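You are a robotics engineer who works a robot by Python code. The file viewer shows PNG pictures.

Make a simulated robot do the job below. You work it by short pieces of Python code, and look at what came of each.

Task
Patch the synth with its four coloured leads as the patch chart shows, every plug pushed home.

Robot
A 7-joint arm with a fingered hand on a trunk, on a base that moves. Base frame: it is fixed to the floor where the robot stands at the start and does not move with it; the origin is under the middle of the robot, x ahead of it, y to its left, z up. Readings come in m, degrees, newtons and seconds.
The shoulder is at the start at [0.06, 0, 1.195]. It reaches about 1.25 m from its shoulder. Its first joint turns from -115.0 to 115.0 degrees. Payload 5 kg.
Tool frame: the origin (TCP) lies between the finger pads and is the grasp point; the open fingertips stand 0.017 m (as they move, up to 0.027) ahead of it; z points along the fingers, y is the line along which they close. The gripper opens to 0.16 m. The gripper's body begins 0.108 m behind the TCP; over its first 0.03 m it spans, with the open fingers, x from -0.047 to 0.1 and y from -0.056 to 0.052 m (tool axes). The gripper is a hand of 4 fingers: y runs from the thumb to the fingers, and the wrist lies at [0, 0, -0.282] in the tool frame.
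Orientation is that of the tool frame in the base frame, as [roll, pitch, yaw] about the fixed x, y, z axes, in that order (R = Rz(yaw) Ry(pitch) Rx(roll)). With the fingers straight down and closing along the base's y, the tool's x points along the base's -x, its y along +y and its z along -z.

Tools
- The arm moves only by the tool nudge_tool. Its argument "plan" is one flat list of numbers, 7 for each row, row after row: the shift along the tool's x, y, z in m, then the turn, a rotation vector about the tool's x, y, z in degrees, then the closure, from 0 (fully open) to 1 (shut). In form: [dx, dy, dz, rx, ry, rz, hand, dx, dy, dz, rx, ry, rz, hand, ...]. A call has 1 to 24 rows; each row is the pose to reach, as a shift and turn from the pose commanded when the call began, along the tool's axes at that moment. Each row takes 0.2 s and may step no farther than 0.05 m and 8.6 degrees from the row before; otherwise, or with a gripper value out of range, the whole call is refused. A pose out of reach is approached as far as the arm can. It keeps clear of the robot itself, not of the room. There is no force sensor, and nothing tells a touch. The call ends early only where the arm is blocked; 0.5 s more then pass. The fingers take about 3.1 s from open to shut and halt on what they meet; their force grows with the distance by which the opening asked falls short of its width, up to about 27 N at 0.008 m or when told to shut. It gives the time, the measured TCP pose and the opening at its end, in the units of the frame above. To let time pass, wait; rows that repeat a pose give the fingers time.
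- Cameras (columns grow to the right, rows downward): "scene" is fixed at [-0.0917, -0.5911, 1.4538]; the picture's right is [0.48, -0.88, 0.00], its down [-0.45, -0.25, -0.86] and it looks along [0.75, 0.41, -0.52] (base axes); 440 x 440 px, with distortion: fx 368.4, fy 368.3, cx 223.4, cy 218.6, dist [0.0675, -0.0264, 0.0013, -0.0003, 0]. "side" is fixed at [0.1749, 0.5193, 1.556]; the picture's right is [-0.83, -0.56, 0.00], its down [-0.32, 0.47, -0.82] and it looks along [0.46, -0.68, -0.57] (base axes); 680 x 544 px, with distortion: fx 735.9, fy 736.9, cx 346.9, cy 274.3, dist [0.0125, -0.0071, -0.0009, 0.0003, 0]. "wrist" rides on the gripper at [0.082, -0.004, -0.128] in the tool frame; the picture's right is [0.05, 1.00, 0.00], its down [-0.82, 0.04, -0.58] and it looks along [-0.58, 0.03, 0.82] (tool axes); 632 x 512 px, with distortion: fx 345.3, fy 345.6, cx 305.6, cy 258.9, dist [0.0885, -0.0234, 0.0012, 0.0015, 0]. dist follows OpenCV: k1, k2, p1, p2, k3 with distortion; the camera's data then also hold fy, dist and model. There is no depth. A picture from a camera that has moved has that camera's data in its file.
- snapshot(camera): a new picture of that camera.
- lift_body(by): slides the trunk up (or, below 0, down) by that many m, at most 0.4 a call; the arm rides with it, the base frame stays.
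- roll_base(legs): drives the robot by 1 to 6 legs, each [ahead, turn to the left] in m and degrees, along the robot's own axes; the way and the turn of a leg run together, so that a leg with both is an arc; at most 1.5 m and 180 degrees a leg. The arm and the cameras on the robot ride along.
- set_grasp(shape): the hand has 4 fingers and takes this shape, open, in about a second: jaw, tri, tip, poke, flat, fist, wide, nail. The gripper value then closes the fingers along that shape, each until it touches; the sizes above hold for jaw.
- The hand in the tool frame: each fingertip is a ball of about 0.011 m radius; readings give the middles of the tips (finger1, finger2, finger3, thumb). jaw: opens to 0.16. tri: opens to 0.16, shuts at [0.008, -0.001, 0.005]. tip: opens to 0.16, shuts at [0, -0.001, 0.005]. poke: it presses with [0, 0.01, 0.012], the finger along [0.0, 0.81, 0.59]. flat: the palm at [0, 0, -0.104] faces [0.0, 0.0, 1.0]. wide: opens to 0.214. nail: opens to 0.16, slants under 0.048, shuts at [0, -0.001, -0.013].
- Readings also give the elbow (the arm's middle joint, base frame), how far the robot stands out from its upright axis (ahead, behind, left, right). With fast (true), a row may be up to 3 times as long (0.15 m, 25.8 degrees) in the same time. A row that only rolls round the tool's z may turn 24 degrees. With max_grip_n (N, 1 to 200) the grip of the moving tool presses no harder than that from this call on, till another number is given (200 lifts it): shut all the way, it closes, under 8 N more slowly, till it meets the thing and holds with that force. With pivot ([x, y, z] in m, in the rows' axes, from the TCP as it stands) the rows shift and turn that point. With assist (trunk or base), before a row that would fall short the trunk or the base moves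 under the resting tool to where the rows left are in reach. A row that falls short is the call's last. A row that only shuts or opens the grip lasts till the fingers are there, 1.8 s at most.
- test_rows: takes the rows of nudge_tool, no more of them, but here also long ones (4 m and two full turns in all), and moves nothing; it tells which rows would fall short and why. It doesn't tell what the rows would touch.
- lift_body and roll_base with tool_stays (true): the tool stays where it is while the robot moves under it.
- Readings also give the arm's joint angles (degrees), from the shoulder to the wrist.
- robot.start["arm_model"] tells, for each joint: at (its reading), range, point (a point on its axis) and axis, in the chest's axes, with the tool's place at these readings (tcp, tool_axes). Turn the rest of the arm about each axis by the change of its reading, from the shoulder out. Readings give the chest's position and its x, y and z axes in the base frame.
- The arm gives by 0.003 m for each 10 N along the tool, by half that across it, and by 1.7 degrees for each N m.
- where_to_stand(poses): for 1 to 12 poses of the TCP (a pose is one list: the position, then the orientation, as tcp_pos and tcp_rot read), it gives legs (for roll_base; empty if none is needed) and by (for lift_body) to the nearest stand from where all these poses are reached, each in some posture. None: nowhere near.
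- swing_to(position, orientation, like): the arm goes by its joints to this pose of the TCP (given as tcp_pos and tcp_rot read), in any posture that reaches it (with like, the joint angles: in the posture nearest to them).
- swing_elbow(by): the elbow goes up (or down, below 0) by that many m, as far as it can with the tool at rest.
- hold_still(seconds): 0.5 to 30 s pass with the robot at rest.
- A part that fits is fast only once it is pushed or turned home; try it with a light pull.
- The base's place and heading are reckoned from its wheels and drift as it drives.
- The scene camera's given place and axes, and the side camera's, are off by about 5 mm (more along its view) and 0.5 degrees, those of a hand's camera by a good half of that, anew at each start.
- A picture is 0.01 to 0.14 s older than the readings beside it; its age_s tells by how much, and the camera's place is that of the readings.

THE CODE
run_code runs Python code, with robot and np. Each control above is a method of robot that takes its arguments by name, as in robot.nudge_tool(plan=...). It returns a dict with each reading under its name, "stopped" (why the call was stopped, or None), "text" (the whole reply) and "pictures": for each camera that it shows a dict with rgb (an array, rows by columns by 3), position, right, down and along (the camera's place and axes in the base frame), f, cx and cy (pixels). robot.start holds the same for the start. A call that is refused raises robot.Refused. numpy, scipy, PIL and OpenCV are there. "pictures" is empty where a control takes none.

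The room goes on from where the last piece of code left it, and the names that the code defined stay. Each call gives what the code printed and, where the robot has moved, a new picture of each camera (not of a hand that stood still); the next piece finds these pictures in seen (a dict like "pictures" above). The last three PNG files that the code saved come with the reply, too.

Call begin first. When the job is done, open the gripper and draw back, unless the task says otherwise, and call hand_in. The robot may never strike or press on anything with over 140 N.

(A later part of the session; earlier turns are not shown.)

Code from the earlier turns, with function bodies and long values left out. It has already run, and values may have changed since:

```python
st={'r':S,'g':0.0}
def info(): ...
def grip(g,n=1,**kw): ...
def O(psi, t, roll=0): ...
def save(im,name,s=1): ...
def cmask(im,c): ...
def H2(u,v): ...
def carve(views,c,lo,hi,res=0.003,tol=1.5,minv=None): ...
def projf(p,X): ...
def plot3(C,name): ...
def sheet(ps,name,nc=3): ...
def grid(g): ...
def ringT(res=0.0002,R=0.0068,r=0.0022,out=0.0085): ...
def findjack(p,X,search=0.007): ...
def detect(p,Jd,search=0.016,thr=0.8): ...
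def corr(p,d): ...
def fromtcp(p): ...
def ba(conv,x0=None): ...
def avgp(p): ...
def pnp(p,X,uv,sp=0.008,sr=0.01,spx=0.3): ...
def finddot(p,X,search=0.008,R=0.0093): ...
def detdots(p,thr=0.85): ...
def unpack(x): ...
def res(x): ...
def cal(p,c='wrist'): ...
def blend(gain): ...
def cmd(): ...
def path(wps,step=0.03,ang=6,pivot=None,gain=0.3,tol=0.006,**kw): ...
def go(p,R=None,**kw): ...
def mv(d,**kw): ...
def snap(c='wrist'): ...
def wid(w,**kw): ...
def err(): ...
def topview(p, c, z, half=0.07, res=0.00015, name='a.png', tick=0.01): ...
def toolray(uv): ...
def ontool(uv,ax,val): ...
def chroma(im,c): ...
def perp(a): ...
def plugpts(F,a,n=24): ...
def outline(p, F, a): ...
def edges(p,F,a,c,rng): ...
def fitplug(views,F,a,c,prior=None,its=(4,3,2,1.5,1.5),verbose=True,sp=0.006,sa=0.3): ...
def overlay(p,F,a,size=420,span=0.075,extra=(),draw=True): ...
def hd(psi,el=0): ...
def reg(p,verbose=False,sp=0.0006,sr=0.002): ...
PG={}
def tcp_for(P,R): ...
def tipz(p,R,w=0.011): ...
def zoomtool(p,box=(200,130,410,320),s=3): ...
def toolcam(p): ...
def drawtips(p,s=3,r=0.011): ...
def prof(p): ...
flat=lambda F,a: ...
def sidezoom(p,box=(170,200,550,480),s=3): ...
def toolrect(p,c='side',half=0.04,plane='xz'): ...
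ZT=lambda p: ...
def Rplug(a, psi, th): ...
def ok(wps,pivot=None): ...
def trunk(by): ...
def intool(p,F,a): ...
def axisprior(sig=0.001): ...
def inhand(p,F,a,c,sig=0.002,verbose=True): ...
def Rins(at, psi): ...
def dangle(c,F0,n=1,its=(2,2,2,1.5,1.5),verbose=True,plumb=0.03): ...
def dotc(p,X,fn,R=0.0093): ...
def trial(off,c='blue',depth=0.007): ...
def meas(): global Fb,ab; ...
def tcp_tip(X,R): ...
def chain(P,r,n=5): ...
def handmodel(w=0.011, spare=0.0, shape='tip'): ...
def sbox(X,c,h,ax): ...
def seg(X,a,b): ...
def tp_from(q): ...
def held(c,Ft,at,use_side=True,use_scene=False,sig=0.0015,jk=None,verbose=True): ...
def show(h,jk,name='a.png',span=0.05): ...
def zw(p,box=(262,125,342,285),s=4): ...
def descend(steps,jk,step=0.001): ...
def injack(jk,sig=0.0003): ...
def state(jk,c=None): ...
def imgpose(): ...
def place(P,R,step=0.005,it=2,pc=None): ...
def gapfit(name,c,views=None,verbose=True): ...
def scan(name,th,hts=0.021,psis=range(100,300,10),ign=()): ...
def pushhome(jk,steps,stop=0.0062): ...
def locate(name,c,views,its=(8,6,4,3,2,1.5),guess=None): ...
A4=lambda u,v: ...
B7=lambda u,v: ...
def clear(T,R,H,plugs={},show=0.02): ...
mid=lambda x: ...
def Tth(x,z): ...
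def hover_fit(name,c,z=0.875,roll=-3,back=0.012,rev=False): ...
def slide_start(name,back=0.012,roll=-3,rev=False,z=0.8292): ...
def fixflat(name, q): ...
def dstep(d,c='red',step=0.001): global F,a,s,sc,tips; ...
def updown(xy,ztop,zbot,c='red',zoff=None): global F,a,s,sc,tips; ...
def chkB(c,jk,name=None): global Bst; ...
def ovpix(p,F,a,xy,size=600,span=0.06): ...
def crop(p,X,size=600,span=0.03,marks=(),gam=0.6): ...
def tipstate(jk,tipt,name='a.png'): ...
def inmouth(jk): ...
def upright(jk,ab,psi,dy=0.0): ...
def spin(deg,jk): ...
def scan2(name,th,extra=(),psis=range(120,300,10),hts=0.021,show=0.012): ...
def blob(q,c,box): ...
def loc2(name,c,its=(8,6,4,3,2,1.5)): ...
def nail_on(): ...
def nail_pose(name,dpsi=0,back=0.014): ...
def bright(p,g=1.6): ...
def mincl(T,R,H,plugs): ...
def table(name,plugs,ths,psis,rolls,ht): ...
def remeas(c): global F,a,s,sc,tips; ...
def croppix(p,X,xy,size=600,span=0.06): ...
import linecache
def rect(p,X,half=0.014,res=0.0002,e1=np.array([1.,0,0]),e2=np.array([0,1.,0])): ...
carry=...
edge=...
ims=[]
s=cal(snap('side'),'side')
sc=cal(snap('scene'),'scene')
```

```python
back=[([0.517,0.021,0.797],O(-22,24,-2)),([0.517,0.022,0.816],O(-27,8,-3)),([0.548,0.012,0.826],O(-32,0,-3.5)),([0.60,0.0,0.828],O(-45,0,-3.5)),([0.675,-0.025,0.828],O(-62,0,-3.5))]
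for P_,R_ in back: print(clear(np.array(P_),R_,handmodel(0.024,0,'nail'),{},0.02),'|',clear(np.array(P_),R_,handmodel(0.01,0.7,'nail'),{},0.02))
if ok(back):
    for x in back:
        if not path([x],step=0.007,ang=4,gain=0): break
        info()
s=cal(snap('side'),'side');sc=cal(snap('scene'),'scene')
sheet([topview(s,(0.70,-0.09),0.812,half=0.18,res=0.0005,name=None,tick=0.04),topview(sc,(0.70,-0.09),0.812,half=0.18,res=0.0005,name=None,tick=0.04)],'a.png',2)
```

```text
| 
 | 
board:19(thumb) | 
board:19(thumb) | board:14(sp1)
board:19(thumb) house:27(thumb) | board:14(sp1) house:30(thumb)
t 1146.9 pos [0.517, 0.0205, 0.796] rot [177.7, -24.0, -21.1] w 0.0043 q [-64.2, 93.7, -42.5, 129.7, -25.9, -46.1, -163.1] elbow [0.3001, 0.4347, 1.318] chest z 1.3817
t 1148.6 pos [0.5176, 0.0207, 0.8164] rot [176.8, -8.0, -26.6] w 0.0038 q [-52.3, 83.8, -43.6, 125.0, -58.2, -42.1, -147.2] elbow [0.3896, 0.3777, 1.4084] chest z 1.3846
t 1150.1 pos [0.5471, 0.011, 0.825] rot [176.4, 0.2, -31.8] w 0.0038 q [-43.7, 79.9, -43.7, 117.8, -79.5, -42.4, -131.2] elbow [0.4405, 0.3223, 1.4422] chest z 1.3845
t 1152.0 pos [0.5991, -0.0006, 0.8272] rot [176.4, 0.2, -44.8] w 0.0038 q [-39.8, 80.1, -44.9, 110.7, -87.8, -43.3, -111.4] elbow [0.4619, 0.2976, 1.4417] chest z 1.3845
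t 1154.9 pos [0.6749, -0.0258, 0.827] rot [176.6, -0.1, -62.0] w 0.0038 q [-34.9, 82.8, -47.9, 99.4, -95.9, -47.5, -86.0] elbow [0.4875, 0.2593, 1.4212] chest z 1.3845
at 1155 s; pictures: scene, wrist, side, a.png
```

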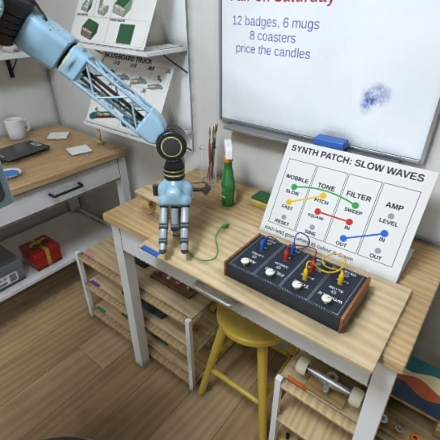

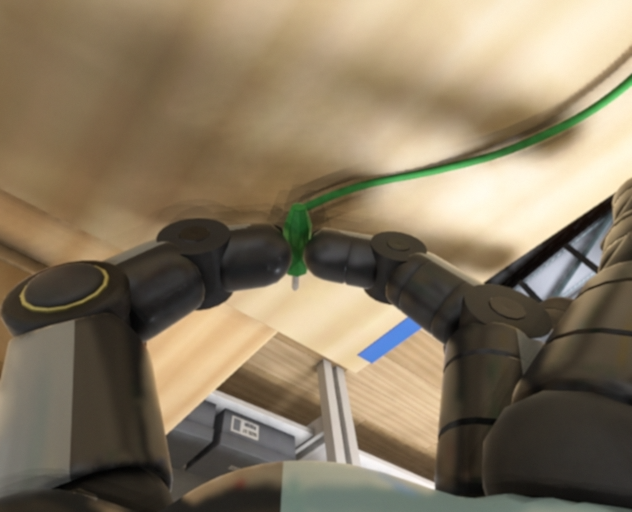

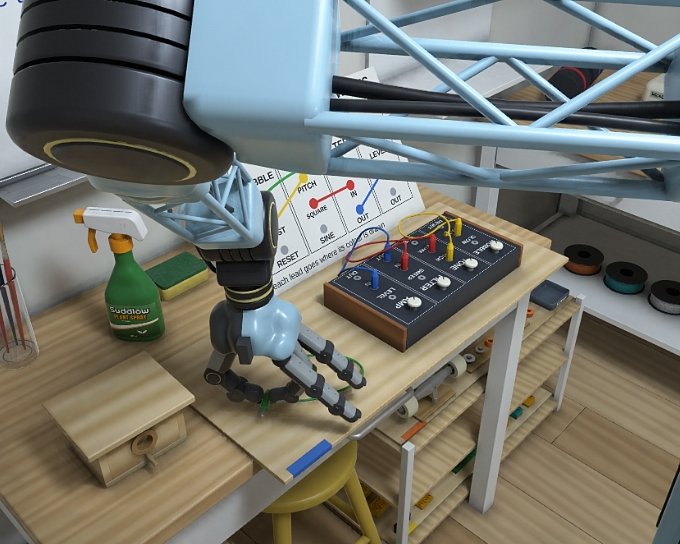

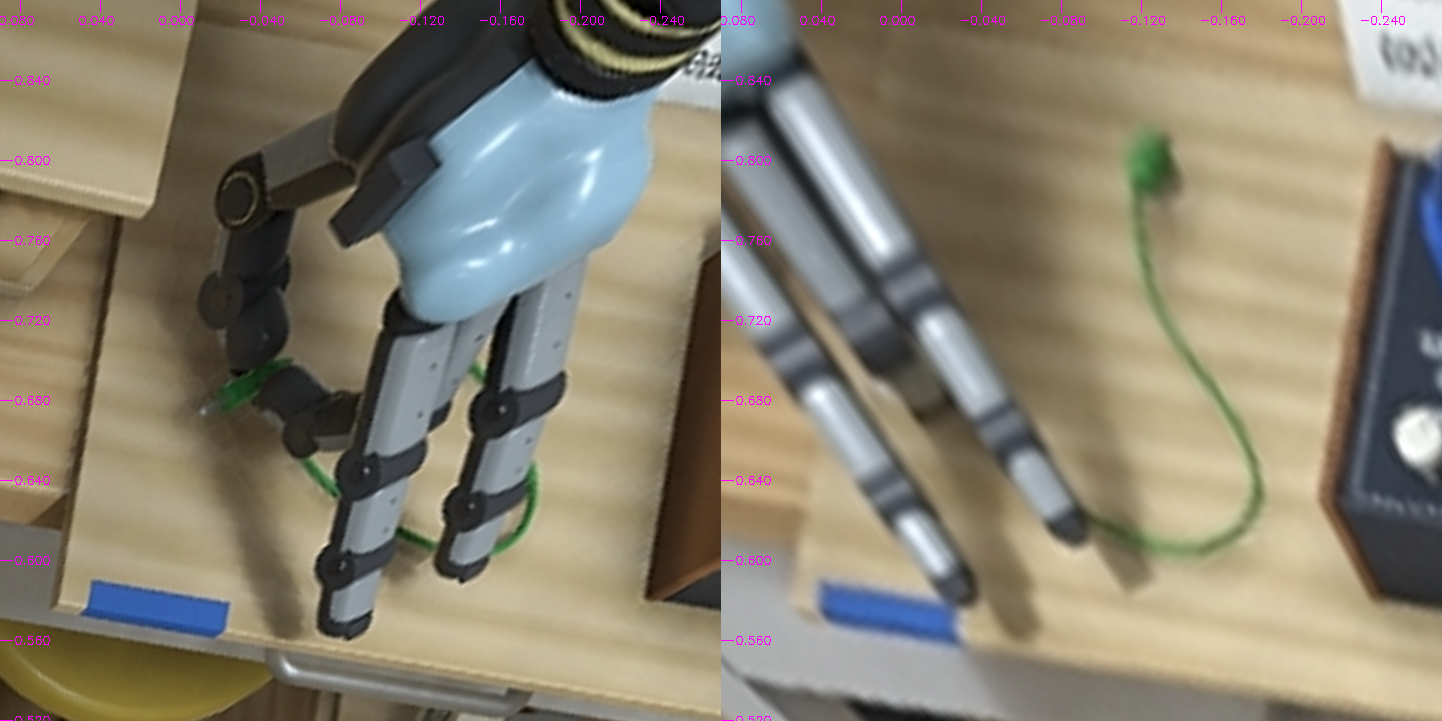

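```python
path([([0.705,-0.035,0.822],O(-75,0,-3.5)),([0.705,-0.035,0.8125],O(-75,0,-3.5))],step=0.005,ang=4,gain=0)
wid(0.026);mv([0,0,0.06],step=0.015)
go([0.73,-0.05,0.99],O(-100,0,-3.5));w=snap();q=cal(w);s=cal(snap('side'),'side');sc=cal(snap('scene'),'scene')
sheet([topview(p,(0.72,-0.09),0.812,half=0.15,res=0.00045,name=None,tick=0.02) for p in (q,s,sc)],'a.png',3)
```

```text
at 1162 s; pictures: scene, wrist, side
```

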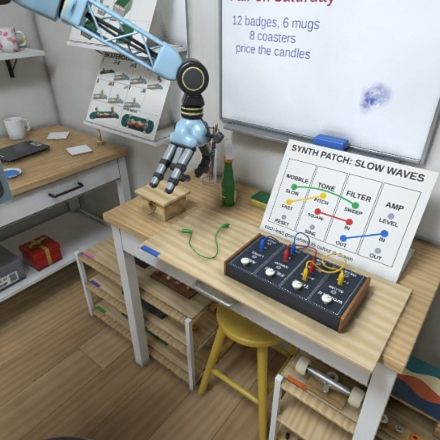

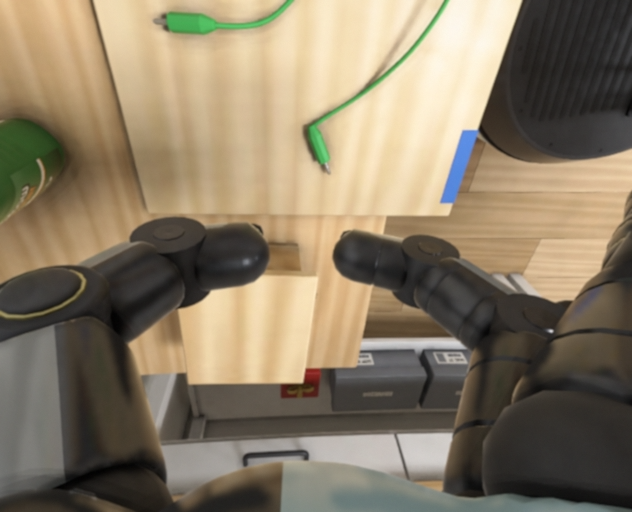

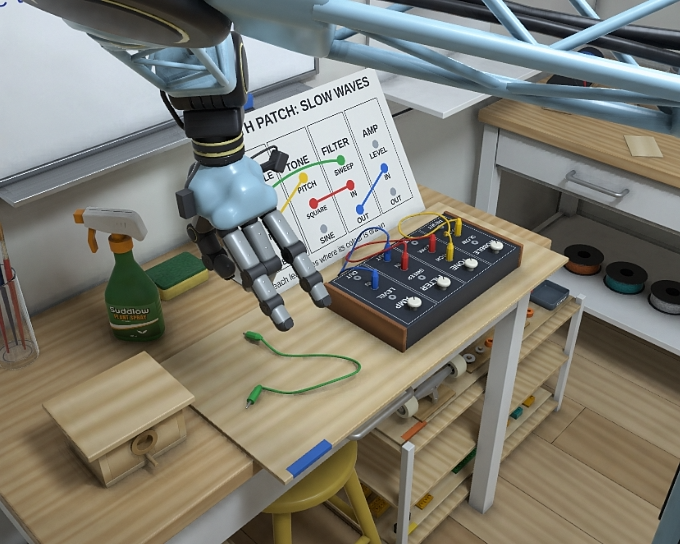

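```python
sheet([topview(p,(0.72,-0.09),0.812,half=0.15,res=0.00048,name=None,tick=0.02) for p in (q,s,sc)],'a.png',3)
F,a=fitplug([q,s,sc],[0.812,-0.130,0.816],[0.95,0.1,-0.25],'green')
sheet([overlay(p,F,a,600,0.09) for p in(q,s,sc)],'b.png',3)
```

```text
green F [ 0.8001 -0.1311  0.8155] a [ 0.9302 -0.1463 -0.3367] psi -8.9 el -19.7 med 0.26 n [35, 43, 43] sd [0.16 0.11 0.47] [0.4 1.2]
at 1162 s; pictures: a.png, b.png
```

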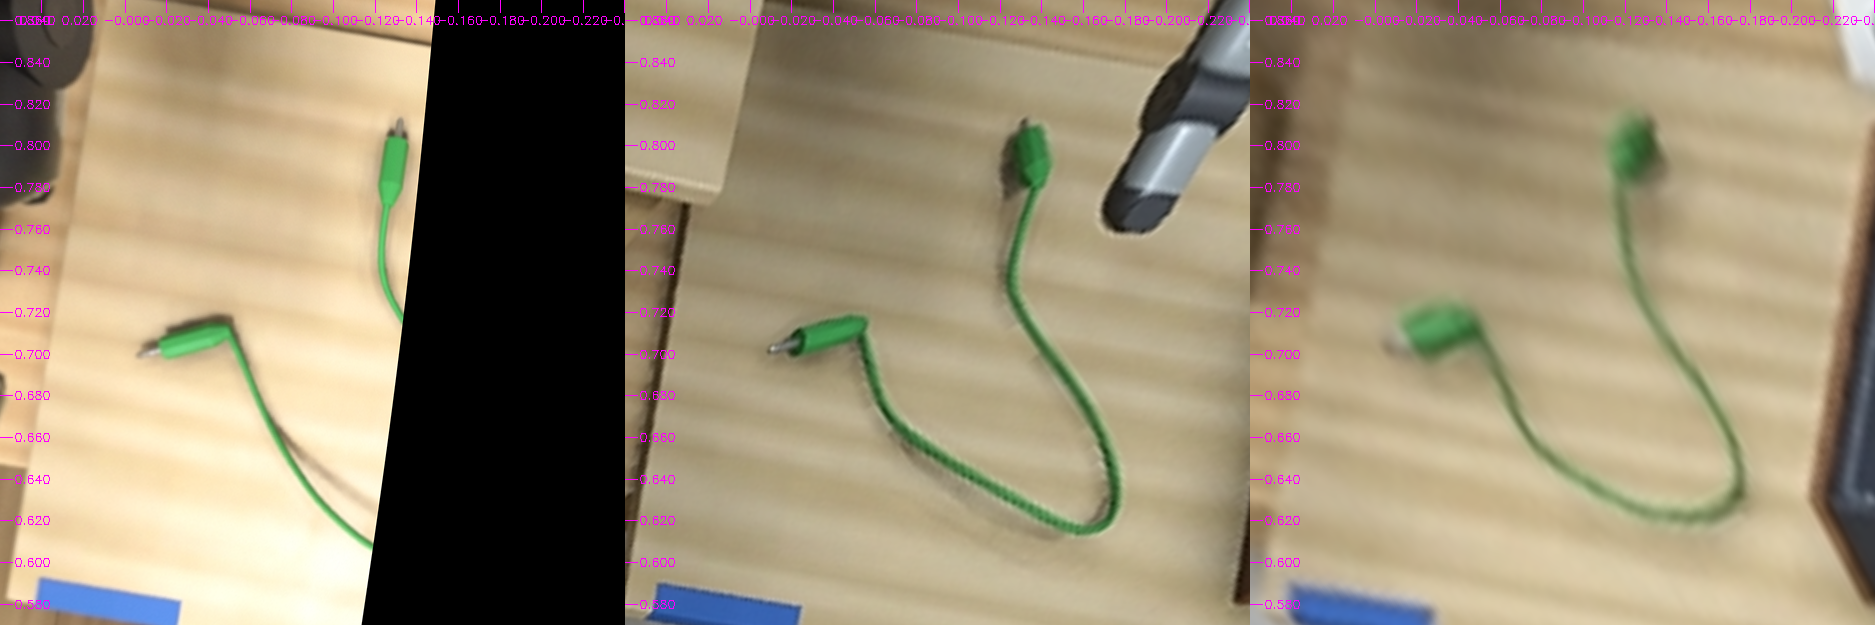

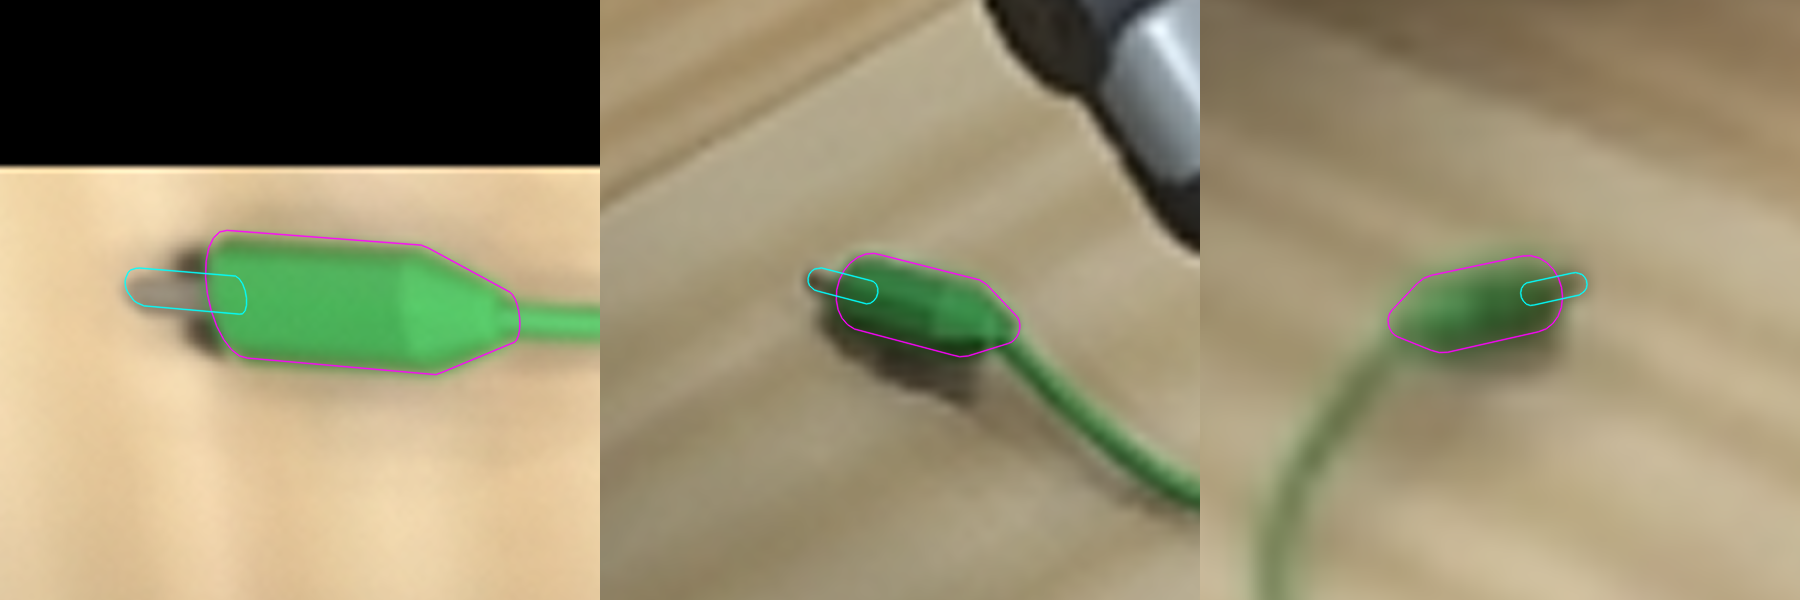

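```python
p0=robot.start['pictures']['side'];p0=dict(p0)
for k in ('dist','fy','model'):
    if k not in p0 and k in s: p0[k]=s[k]
s0=cal(p0,'side')
topview(s0,(0.73,-0.10),0.812,half=0.16,res=0.0003,name='a.png',tick=0.04)
pics=[(k,v) for k,v in globals().items() if isinstance(v,dict) and 'rgb' in v]
print([(k,v['rgb'].shape[1],np.round(v['position'],2).tolist()) for k,v in pics if v['rgb'].shape[1]==632])
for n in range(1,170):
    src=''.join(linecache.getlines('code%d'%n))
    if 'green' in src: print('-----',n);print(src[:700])
```

```text
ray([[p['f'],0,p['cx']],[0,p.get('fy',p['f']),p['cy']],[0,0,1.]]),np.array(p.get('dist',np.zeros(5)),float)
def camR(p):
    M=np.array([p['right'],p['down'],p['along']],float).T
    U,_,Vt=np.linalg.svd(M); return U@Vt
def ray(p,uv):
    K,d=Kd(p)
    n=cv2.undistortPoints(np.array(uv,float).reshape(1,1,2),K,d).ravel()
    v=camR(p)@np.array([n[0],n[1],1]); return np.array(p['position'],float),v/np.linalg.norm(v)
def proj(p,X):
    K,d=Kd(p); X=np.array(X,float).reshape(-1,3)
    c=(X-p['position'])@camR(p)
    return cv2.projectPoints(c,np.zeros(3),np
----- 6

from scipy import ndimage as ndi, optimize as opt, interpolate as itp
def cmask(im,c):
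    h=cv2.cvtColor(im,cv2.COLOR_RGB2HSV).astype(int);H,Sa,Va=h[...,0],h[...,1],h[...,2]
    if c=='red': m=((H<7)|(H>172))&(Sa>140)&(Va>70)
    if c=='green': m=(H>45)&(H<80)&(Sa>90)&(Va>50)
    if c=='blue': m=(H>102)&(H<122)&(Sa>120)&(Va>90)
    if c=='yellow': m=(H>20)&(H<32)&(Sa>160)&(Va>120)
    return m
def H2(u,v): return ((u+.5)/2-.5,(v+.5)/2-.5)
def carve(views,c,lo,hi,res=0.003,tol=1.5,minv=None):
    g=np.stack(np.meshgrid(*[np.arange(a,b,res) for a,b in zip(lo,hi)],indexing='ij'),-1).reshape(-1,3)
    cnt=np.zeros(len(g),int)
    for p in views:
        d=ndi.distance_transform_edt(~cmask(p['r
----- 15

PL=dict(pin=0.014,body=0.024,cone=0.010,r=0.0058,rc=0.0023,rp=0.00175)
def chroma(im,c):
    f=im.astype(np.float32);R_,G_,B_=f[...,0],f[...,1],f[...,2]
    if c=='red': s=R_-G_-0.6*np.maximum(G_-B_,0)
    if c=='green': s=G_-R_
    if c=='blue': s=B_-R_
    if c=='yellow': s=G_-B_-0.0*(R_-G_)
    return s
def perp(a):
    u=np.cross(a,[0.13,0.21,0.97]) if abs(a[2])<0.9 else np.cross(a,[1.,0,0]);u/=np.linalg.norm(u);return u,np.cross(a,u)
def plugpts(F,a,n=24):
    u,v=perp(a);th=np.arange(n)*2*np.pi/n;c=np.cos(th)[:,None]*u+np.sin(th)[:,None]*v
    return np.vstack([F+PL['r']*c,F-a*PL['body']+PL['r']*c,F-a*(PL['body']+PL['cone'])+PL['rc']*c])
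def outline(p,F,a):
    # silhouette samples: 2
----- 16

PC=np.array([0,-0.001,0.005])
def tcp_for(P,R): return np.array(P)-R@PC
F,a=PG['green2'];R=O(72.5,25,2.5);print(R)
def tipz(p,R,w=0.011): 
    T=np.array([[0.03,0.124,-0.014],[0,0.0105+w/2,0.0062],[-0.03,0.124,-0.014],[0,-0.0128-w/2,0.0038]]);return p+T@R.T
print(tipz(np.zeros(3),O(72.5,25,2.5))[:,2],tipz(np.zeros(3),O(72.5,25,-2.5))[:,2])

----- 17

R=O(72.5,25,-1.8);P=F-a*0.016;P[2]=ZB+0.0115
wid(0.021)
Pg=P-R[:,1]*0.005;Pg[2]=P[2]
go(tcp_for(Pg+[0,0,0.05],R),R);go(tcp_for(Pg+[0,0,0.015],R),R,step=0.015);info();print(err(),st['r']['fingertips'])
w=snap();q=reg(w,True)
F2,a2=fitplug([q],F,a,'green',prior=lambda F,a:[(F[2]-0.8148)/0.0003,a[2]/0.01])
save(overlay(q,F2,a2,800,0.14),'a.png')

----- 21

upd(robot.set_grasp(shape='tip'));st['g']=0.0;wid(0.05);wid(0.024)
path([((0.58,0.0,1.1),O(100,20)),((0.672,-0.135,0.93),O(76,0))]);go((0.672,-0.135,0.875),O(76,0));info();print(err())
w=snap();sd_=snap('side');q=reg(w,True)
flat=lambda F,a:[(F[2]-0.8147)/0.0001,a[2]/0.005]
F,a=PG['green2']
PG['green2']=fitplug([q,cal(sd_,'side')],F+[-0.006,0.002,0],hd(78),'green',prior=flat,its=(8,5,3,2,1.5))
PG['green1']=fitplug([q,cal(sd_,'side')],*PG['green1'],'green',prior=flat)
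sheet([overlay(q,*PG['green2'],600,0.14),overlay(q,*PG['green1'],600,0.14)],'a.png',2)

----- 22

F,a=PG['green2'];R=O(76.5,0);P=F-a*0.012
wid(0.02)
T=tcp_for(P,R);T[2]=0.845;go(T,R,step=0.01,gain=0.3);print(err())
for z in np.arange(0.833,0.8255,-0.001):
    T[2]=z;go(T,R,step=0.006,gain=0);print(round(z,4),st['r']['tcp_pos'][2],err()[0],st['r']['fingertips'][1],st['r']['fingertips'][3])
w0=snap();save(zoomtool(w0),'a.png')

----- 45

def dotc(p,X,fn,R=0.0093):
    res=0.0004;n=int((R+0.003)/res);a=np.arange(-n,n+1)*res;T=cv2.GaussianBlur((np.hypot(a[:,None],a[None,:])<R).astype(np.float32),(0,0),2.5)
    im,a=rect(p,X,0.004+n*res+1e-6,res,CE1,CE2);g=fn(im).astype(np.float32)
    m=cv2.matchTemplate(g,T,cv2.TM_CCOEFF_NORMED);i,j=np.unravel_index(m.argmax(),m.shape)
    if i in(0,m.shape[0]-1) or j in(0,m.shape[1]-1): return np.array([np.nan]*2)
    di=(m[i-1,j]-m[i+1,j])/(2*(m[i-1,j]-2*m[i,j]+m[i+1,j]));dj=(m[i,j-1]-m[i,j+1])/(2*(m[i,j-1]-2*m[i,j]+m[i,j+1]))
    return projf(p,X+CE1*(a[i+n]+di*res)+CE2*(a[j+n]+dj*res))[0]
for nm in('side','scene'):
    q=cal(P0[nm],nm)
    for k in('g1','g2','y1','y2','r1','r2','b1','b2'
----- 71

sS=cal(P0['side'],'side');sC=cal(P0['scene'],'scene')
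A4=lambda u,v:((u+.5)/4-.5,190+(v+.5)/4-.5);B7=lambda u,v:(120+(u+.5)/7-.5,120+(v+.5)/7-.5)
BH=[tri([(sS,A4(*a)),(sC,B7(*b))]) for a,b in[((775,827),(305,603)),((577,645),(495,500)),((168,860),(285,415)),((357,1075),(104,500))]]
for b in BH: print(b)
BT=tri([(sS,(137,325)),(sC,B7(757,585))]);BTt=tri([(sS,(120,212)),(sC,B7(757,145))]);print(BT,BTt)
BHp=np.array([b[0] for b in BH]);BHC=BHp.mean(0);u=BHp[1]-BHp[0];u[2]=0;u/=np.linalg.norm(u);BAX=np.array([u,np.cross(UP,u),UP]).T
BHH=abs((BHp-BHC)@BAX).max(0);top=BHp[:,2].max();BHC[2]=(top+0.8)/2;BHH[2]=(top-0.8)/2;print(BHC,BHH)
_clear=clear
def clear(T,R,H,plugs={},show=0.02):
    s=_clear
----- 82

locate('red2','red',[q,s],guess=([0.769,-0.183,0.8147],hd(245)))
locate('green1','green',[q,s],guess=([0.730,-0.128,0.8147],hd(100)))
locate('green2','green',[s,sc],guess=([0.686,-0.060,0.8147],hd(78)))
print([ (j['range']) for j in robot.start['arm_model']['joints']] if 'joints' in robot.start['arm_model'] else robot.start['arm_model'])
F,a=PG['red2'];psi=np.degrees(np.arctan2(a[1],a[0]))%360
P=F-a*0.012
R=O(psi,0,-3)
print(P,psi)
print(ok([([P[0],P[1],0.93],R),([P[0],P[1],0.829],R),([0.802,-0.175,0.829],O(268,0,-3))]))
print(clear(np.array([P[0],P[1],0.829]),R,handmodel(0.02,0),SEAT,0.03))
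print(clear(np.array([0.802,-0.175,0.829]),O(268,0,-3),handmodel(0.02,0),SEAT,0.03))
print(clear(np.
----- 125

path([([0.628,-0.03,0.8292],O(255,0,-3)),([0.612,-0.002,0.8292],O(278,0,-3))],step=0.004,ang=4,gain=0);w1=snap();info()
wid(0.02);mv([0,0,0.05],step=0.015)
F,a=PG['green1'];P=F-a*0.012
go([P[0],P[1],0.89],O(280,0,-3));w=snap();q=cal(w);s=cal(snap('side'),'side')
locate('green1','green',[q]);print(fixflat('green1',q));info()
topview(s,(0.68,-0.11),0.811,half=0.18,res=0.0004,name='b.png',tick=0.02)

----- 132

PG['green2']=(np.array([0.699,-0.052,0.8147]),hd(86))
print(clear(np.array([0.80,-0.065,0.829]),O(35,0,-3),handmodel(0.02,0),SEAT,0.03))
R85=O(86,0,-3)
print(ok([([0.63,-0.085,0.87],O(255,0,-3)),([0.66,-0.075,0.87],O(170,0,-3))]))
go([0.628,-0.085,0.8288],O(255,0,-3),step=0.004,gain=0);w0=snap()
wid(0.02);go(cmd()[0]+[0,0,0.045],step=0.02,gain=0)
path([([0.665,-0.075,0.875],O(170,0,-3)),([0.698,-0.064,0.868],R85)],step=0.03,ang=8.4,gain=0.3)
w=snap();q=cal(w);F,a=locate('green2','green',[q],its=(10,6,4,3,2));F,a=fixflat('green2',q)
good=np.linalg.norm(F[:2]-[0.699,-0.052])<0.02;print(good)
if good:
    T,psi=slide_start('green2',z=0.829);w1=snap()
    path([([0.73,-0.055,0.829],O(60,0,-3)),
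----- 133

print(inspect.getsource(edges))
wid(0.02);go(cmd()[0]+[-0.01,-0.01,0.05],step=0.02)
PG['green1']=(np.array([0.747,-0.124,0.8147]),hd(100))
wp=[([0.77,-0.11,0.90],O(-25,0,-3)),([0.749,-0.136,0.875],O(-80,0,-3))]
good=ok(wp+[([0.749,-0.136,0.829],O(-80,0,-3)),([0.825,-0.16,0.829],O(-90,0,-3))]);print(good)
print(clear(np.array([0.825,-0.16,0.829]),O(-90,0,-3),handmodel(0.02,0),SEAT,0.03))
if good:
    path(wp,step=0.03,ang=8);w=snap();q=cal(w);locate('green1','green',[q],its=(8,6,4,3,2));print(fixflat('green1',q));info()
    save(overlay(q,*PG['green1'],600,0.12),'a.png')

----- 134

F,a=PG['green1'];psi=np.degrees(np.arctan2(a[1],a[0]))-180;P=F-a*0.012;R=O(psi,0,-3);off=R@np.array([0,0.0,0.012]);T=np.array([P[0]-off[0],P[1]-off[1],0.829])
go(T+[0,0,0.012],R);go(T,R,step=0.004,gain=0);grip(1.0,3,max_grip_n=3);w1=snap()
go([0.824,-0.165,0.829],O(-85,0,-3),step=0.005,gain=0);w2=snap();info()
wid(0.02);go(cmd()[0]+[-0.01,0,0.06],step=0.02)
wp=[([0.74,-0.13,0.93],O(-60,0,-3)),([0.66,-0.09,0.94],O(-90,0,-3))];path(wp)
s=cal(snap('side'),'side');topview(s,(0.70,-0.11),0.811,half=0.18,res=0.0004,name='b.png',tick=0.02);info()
at 1162 s; pictures: a.png
```

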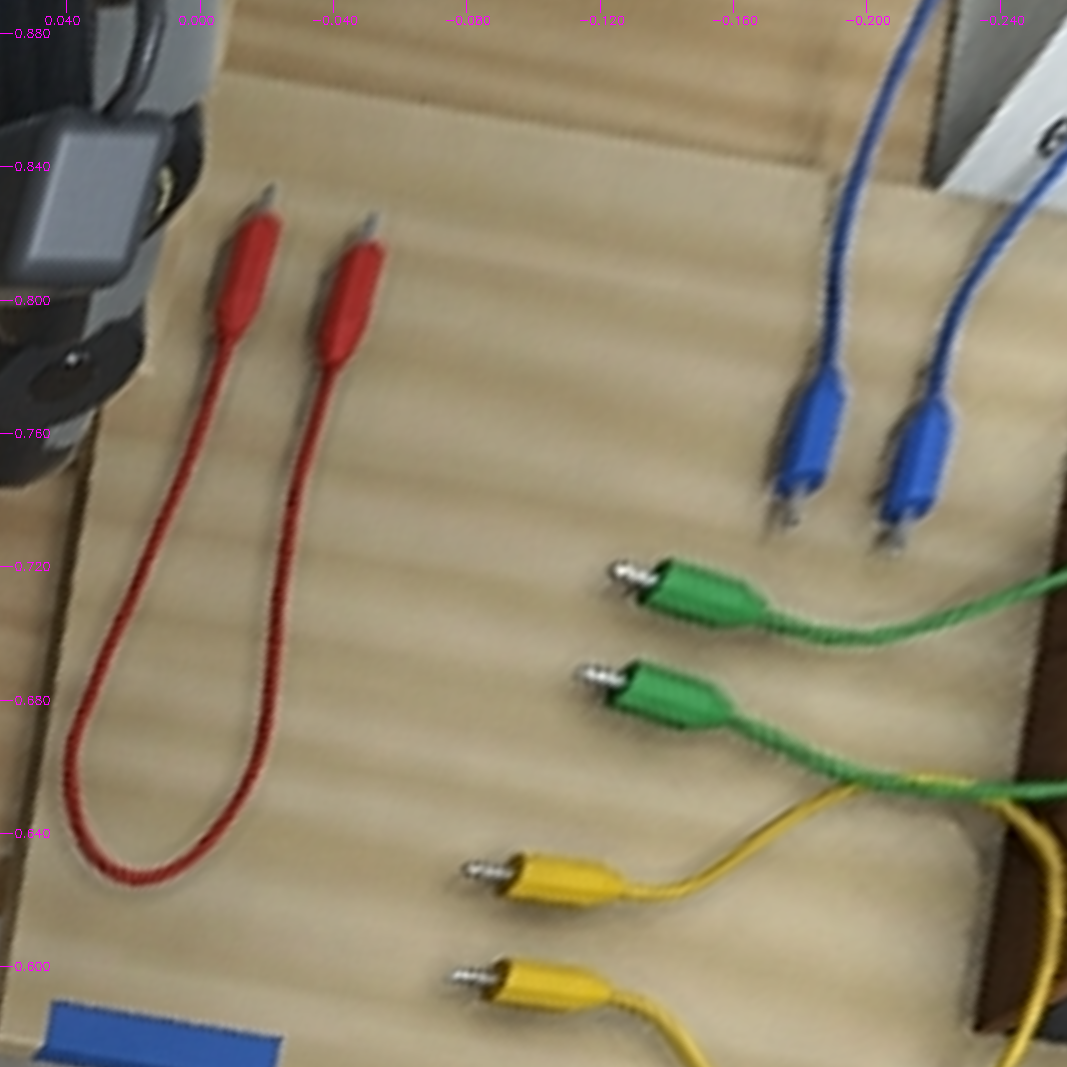

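```python
PG['green1']=(F.copy(),a.copy())
locate('green2','green',[q,s],guess=([0.703,-0.017,0.8147],hd(105)))
P1=F-a*0.014;print(P1)
for psi_ in (171,):
    R_=O(psi_,0,-3.5);T_=P1-R_@np.array([0,-0.001,-0.007]);T_[2]=0.8085
    print('start',psi_,clear(T_,R_,handmodel(0.026,0,'nail'),{'g2':PG['green2']},0.03),'|',clear(T_,R_,handmodel(0.01,0.7,'nail'),{'g2':PG['green2']},0.03))
for x,y in((0.83,-0.09),(0.83,-0.07),(0.825,-0.055)):
    for psi_ in (195,210,225,240):
        R_=O(psi_,0,-3.5);T_=np.array([x,y,0.81])
        print(x,y,psi_,clear(T_,R_,handmodel(0.026,0,'nail'),{'g2':PG['green2']},0.02))
```

```text
green F [ 0.7034 -0.0201  0.8147] a [-0.2578  0.9662 -0.0019] psi 104.9 el -0.1 med 0.29 n [39, 39] sd [0.17 0.15 0.11] [0.7 0.3]
[ 0.7871 -0.129   0.8202]
start 171 board:-0(thumb) house:32(sp3) | board:-5(sp1)
0.83 -0.09 195 board:1(thumb) house:-13(sp3) bottle:25(palm)
0.83 -0.09 210 board:1(thumb) house:-1(sp3) bottle:23(palm)
0.83 -0.09 225 board:1(thumb) g2:7(sp1) house:19(sp3) bottle:28(palm)
0.83 -0.09 240 g2:1(sp1) board:1(thumb) bottle:25(palm)
0.83 -0.07 195 board:1(thumb) house:-32(sp3) bottle:19(palm)
0.83 -0.07 210 board:1(thumb) house:-20(sp3) bottle:21(palm)
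0.83 -0.07 225 board:1(thumb) g2:13(sp1) house:-1(sp3) bottle:25(palm)
0.83 -0.07 240 g2:0(sp1) board:1(thumb) house:25(sp3) bottle:19(palm)
0.825 -0.055 195 board:1(thumb) house:-41(sp3) bottle:23(palm)
0.825 -0.055 210 board:1(thumb) house:-34(sp3) bottle:28(palm)
0.825 -0.055 225 board:1(thumb) house:-14(sp3) bottle:25(palm)
0.825 -0.055 240 g2:0(sp1) board:1(thumb) house:11(sp3) bottle:22(palm)
at 1162 s; pictures: none, as the robot has not moved
```

```python
F,a=PG['green1'];psi=np.degrees(np.arctan2(a[1],a[0]))+180;P1=F-a*0.013
R=O(psi,0,-3.5);T=P1-R@np.array([0,-0.001,-0.007]);T[2]=0.8085
mvs=[([0.80,-0.122,0.816],O(205,0,-3.5)),([0.815,-0.105,0.817],O(230,0,-3.5)),([0.83,-0.075,0.815],O(243,0,-3.5))]
for P_,R_ in mvs: print(clear(np.array(P_),R_,handmodel(0.026,0,'nail'),{'g2':PG['green2']},0.03),'|',clear(np.array(P_),R_,handmodel(0.01,0.7,'nail'),{'g2':PG['green2']},0.03))
print(ok([(T+[0,0,0.14],R),(T,R)]+mvs))
path([(T+[-0.01,0,0.16],R),(T+[0,0,0.04],R)],step=0.02);info()
w=snap();q=cal(w);s=cal(snap('side'),'side');sc=cal(snap('scene'),'scene')
F,a=fitplug([q,sc],F,a,'green',sa=0.1);PG['green1']=(F,a)
sheet([overlay(p,F,a,600,0.1) for p in(q,s,sc)],'a.png',3)
```

```text
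board:7(thumb) g2:11(sp1) house:32(sp3) | board:2(sp1) g2:4(sp1) house:48(sp3)
board:8(thumb) g2:9(sp1) house:44(sp3) bottle:47(palm) | g2:-1(sp1) board:3(sp1) bottle:47(palm)
g2:5(sp1) board:6(thumb) house:35(sp3) bottle:20(palm) | g2:-1(sp1) board:1(sp1) house:41(sp3) bottle:20(palm)
True
t 1166.5 pos [0.7885, -0.129, 0.8475] rot [176.5, -0.1, 171.4] w 0.0245 q [-23.0, 89.8, -58.2, 81.4, -93.0, -61.4, 40.5] elbow [0.535, 0.1611, 1.3654] chest z 1.3871
green F [ 0.7996 -0.1298  0.8155] a [ 0.9307 -0.1113 -0.3485] psi -6.8 el -20.4 med 0.09 n [31, 43] sd [0.27 0.11 0.42] [0.5 1. ]
at 1166 s; pictures: scene, wrist, side, a.png
```

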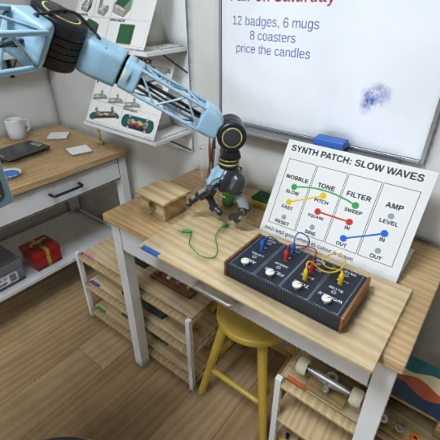

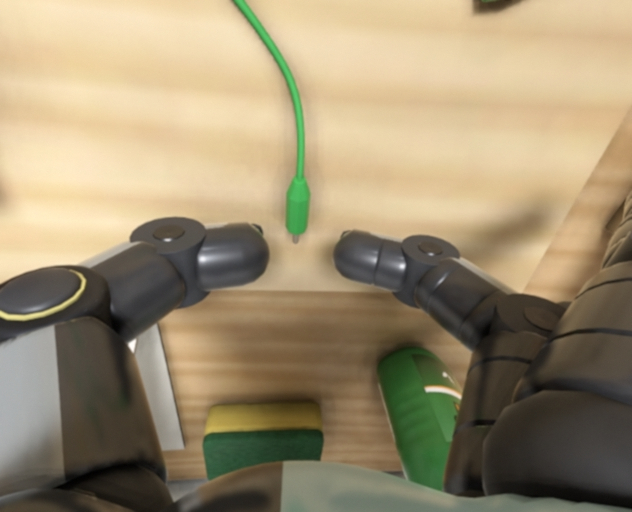

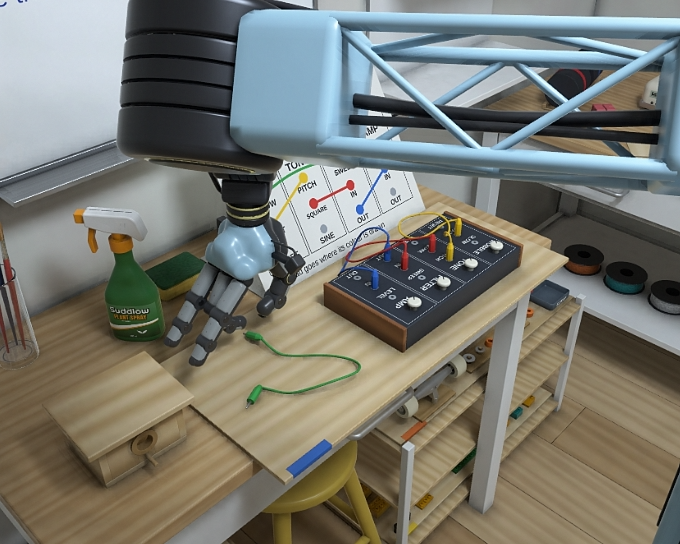

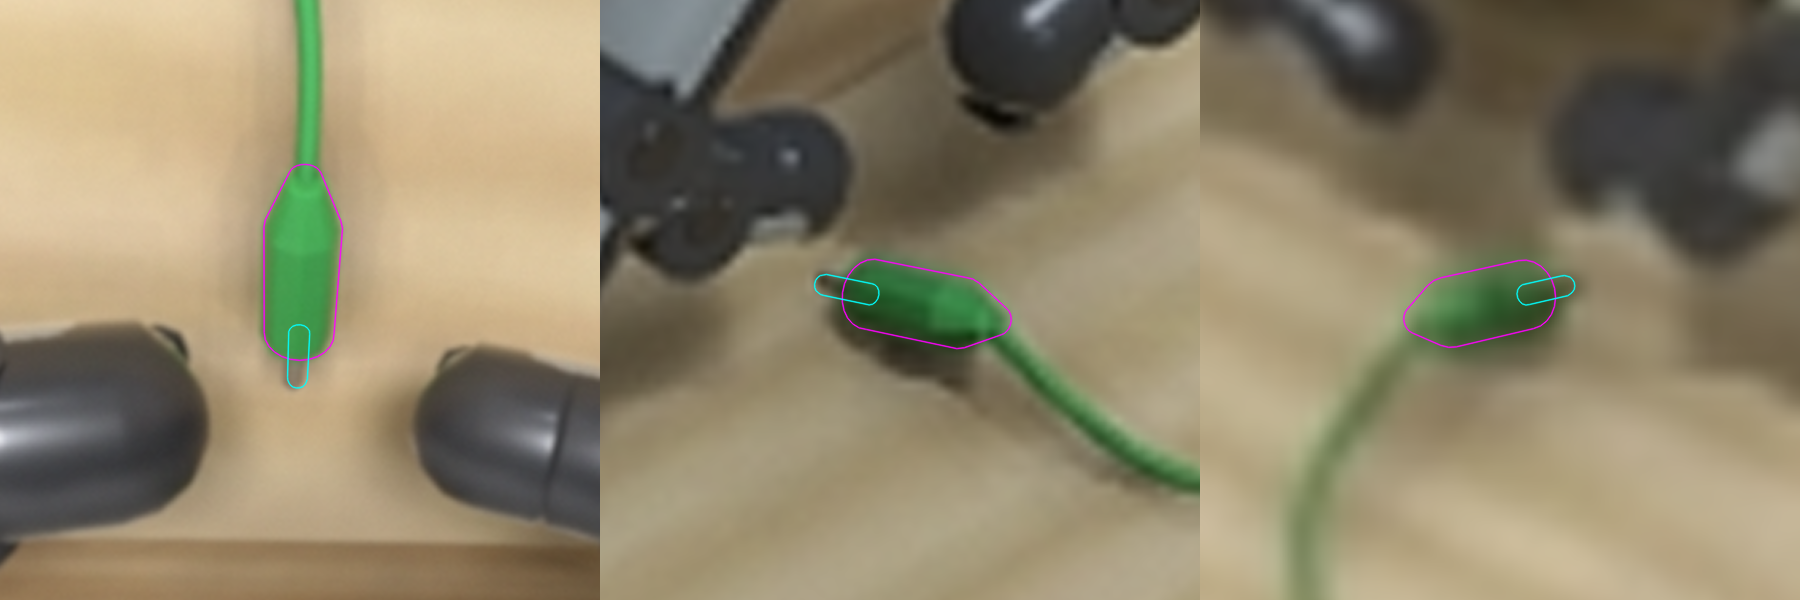

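```python
psi=np.degrees(np.arctan2(a[1],a[0]))+180;P1=F-a*0.011
R=O(psi,0,-3.5);T=P1-R@np.array([0,-0.001,-0.007]);T[2]=0.8085
go(T+[0,0,0.012],R,step=0.01);go(T,R,step=0.002,gain=0);w1=snap()
grip(0.975,4,max_grip_n=5);info();w2=snap()
mv([0,0,0.011],step=0.004,gain=0);print(st['r']['gripper_width'])
mvs=[([0.80,-0.122,0.821],O(205,0,-3.5)),([0.815,-0.105,0.822],O(230,0,-3.5)),([0.829,-0.076,0.822],O(241,0,-3.5))]
path(mvs,step=0.005,ang=4,gain=0);info();w3=snap()
sheet([zoomtool(w1),zoomtool(w2),zoomtool(w3)],'a.png',3)
```

```text
t 1170.7 pos [0.7897, -0.1276, 0.8092] rot [176.4, -0.3, 173.2] w 0.0066 q [-21.8, 92.6, -56.6, 78.2, -92.1, -59.7, 39.7] elbow [0.5362, 0.1522, 1.3403] chest z 1.3871
0.0066
t 1176.8 pos [0.83, -0.075, 0.8212] rot [176.6, 0.1, -118.9] w 0.0066 q [-23.3, 93.1, -57.6, 69.6, -100.2, -61.9, -15.0] elbow [0.5305, 0.163, 1.3389] chest z 1.3881
at 1177 s; pictures: scene, wrist, side, a.png
```

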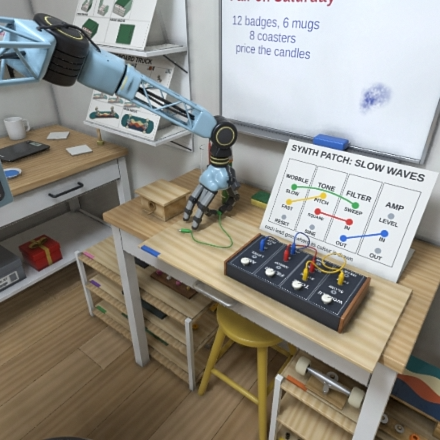

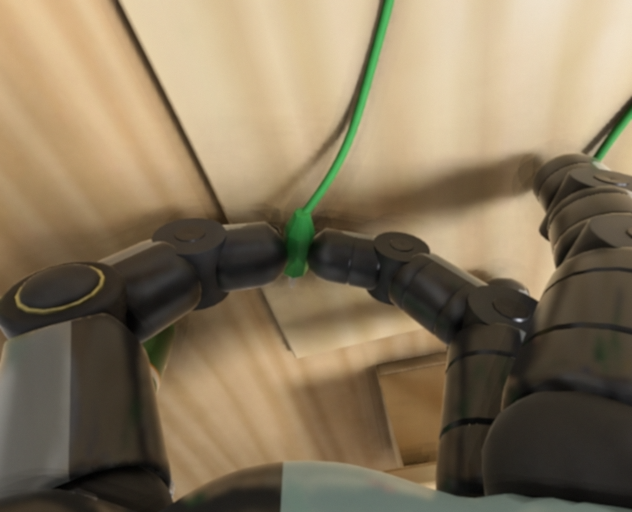

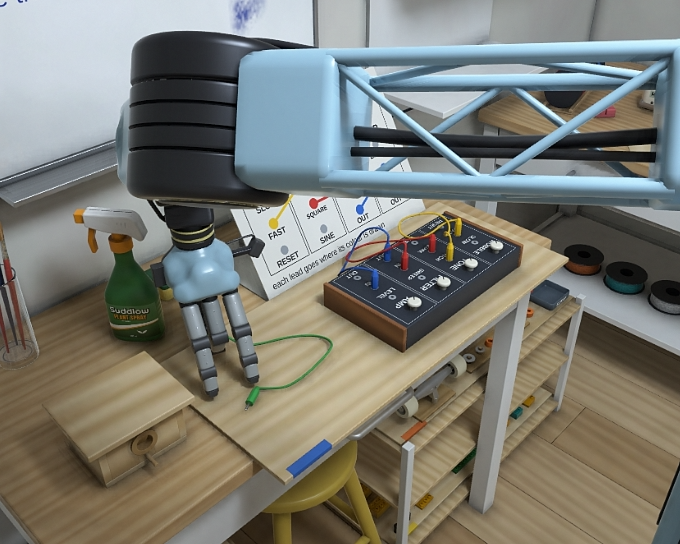

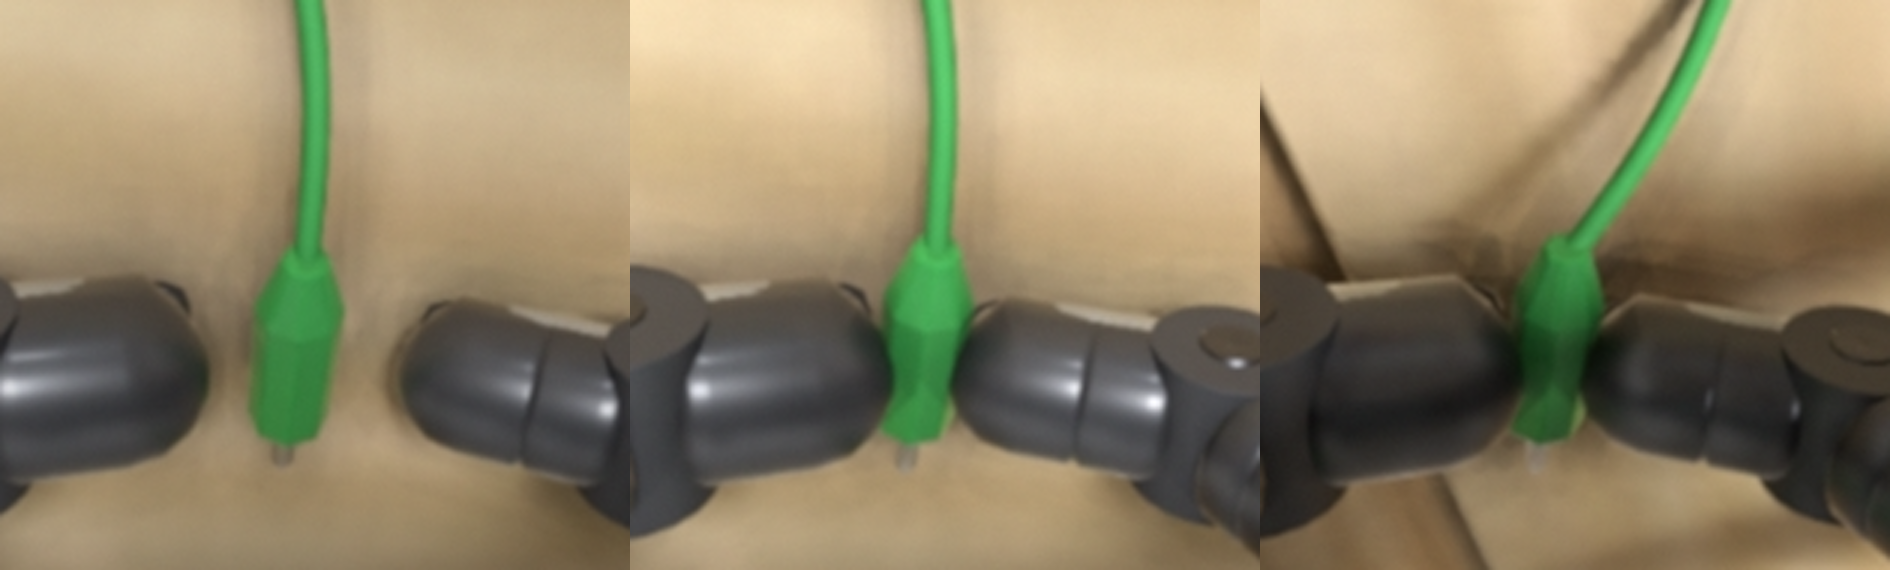

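```python
mv([0,0,-0.007],step=0.003,gain=0);wid(0.026);mv([-0.003,0,0.05],step=0.012)
PG['green1']=(np.array([0.835,-0.066,0.8147]),hd(60))
T,R,psi=nail_pose('green2',180,0.015);print(T,psi,clear(T,R,handmodel(0.024,0,'nail'),{'g1':PG['green1']},0.03))
path([([0.77,-0.06,0.90],O(262,0,-3.5)),(T+[0,0,0.09],R)],step=0.02)
w=snap();q=cal(w);s=cal(snap('side'),'side');sc=cal(snap('scene'),'scene')
locate('green2','green',[q],its=(10,8,6,4,3,2));print(fixflat('green2',q))
sheet([topview(p,(0.72,-0.09),0.812,half=0.16,res=0.0005,name=None,tick=0.04) for p in (q,s,sc)],'a.png',3)
```

```text
[ 0.7059 -0.0349  0.808 ] 284.9403940034734 board:-1(thumb) house:44(thumb)
green F [ 0.7018 -0.0153  0.8147] a [-0.2511  0.968  -0.0002] psi 104.5 el -0.0 med 0.18 n [42] sd [0.16 0.13 0.11] [0.5 0.3]
(array([ 0.7018, -0.0153,  0.8147]), array([-0.2511,  0.968 ,  0.    ]))
at 1183 s; pictures: scene, wrist, side, a.png
```

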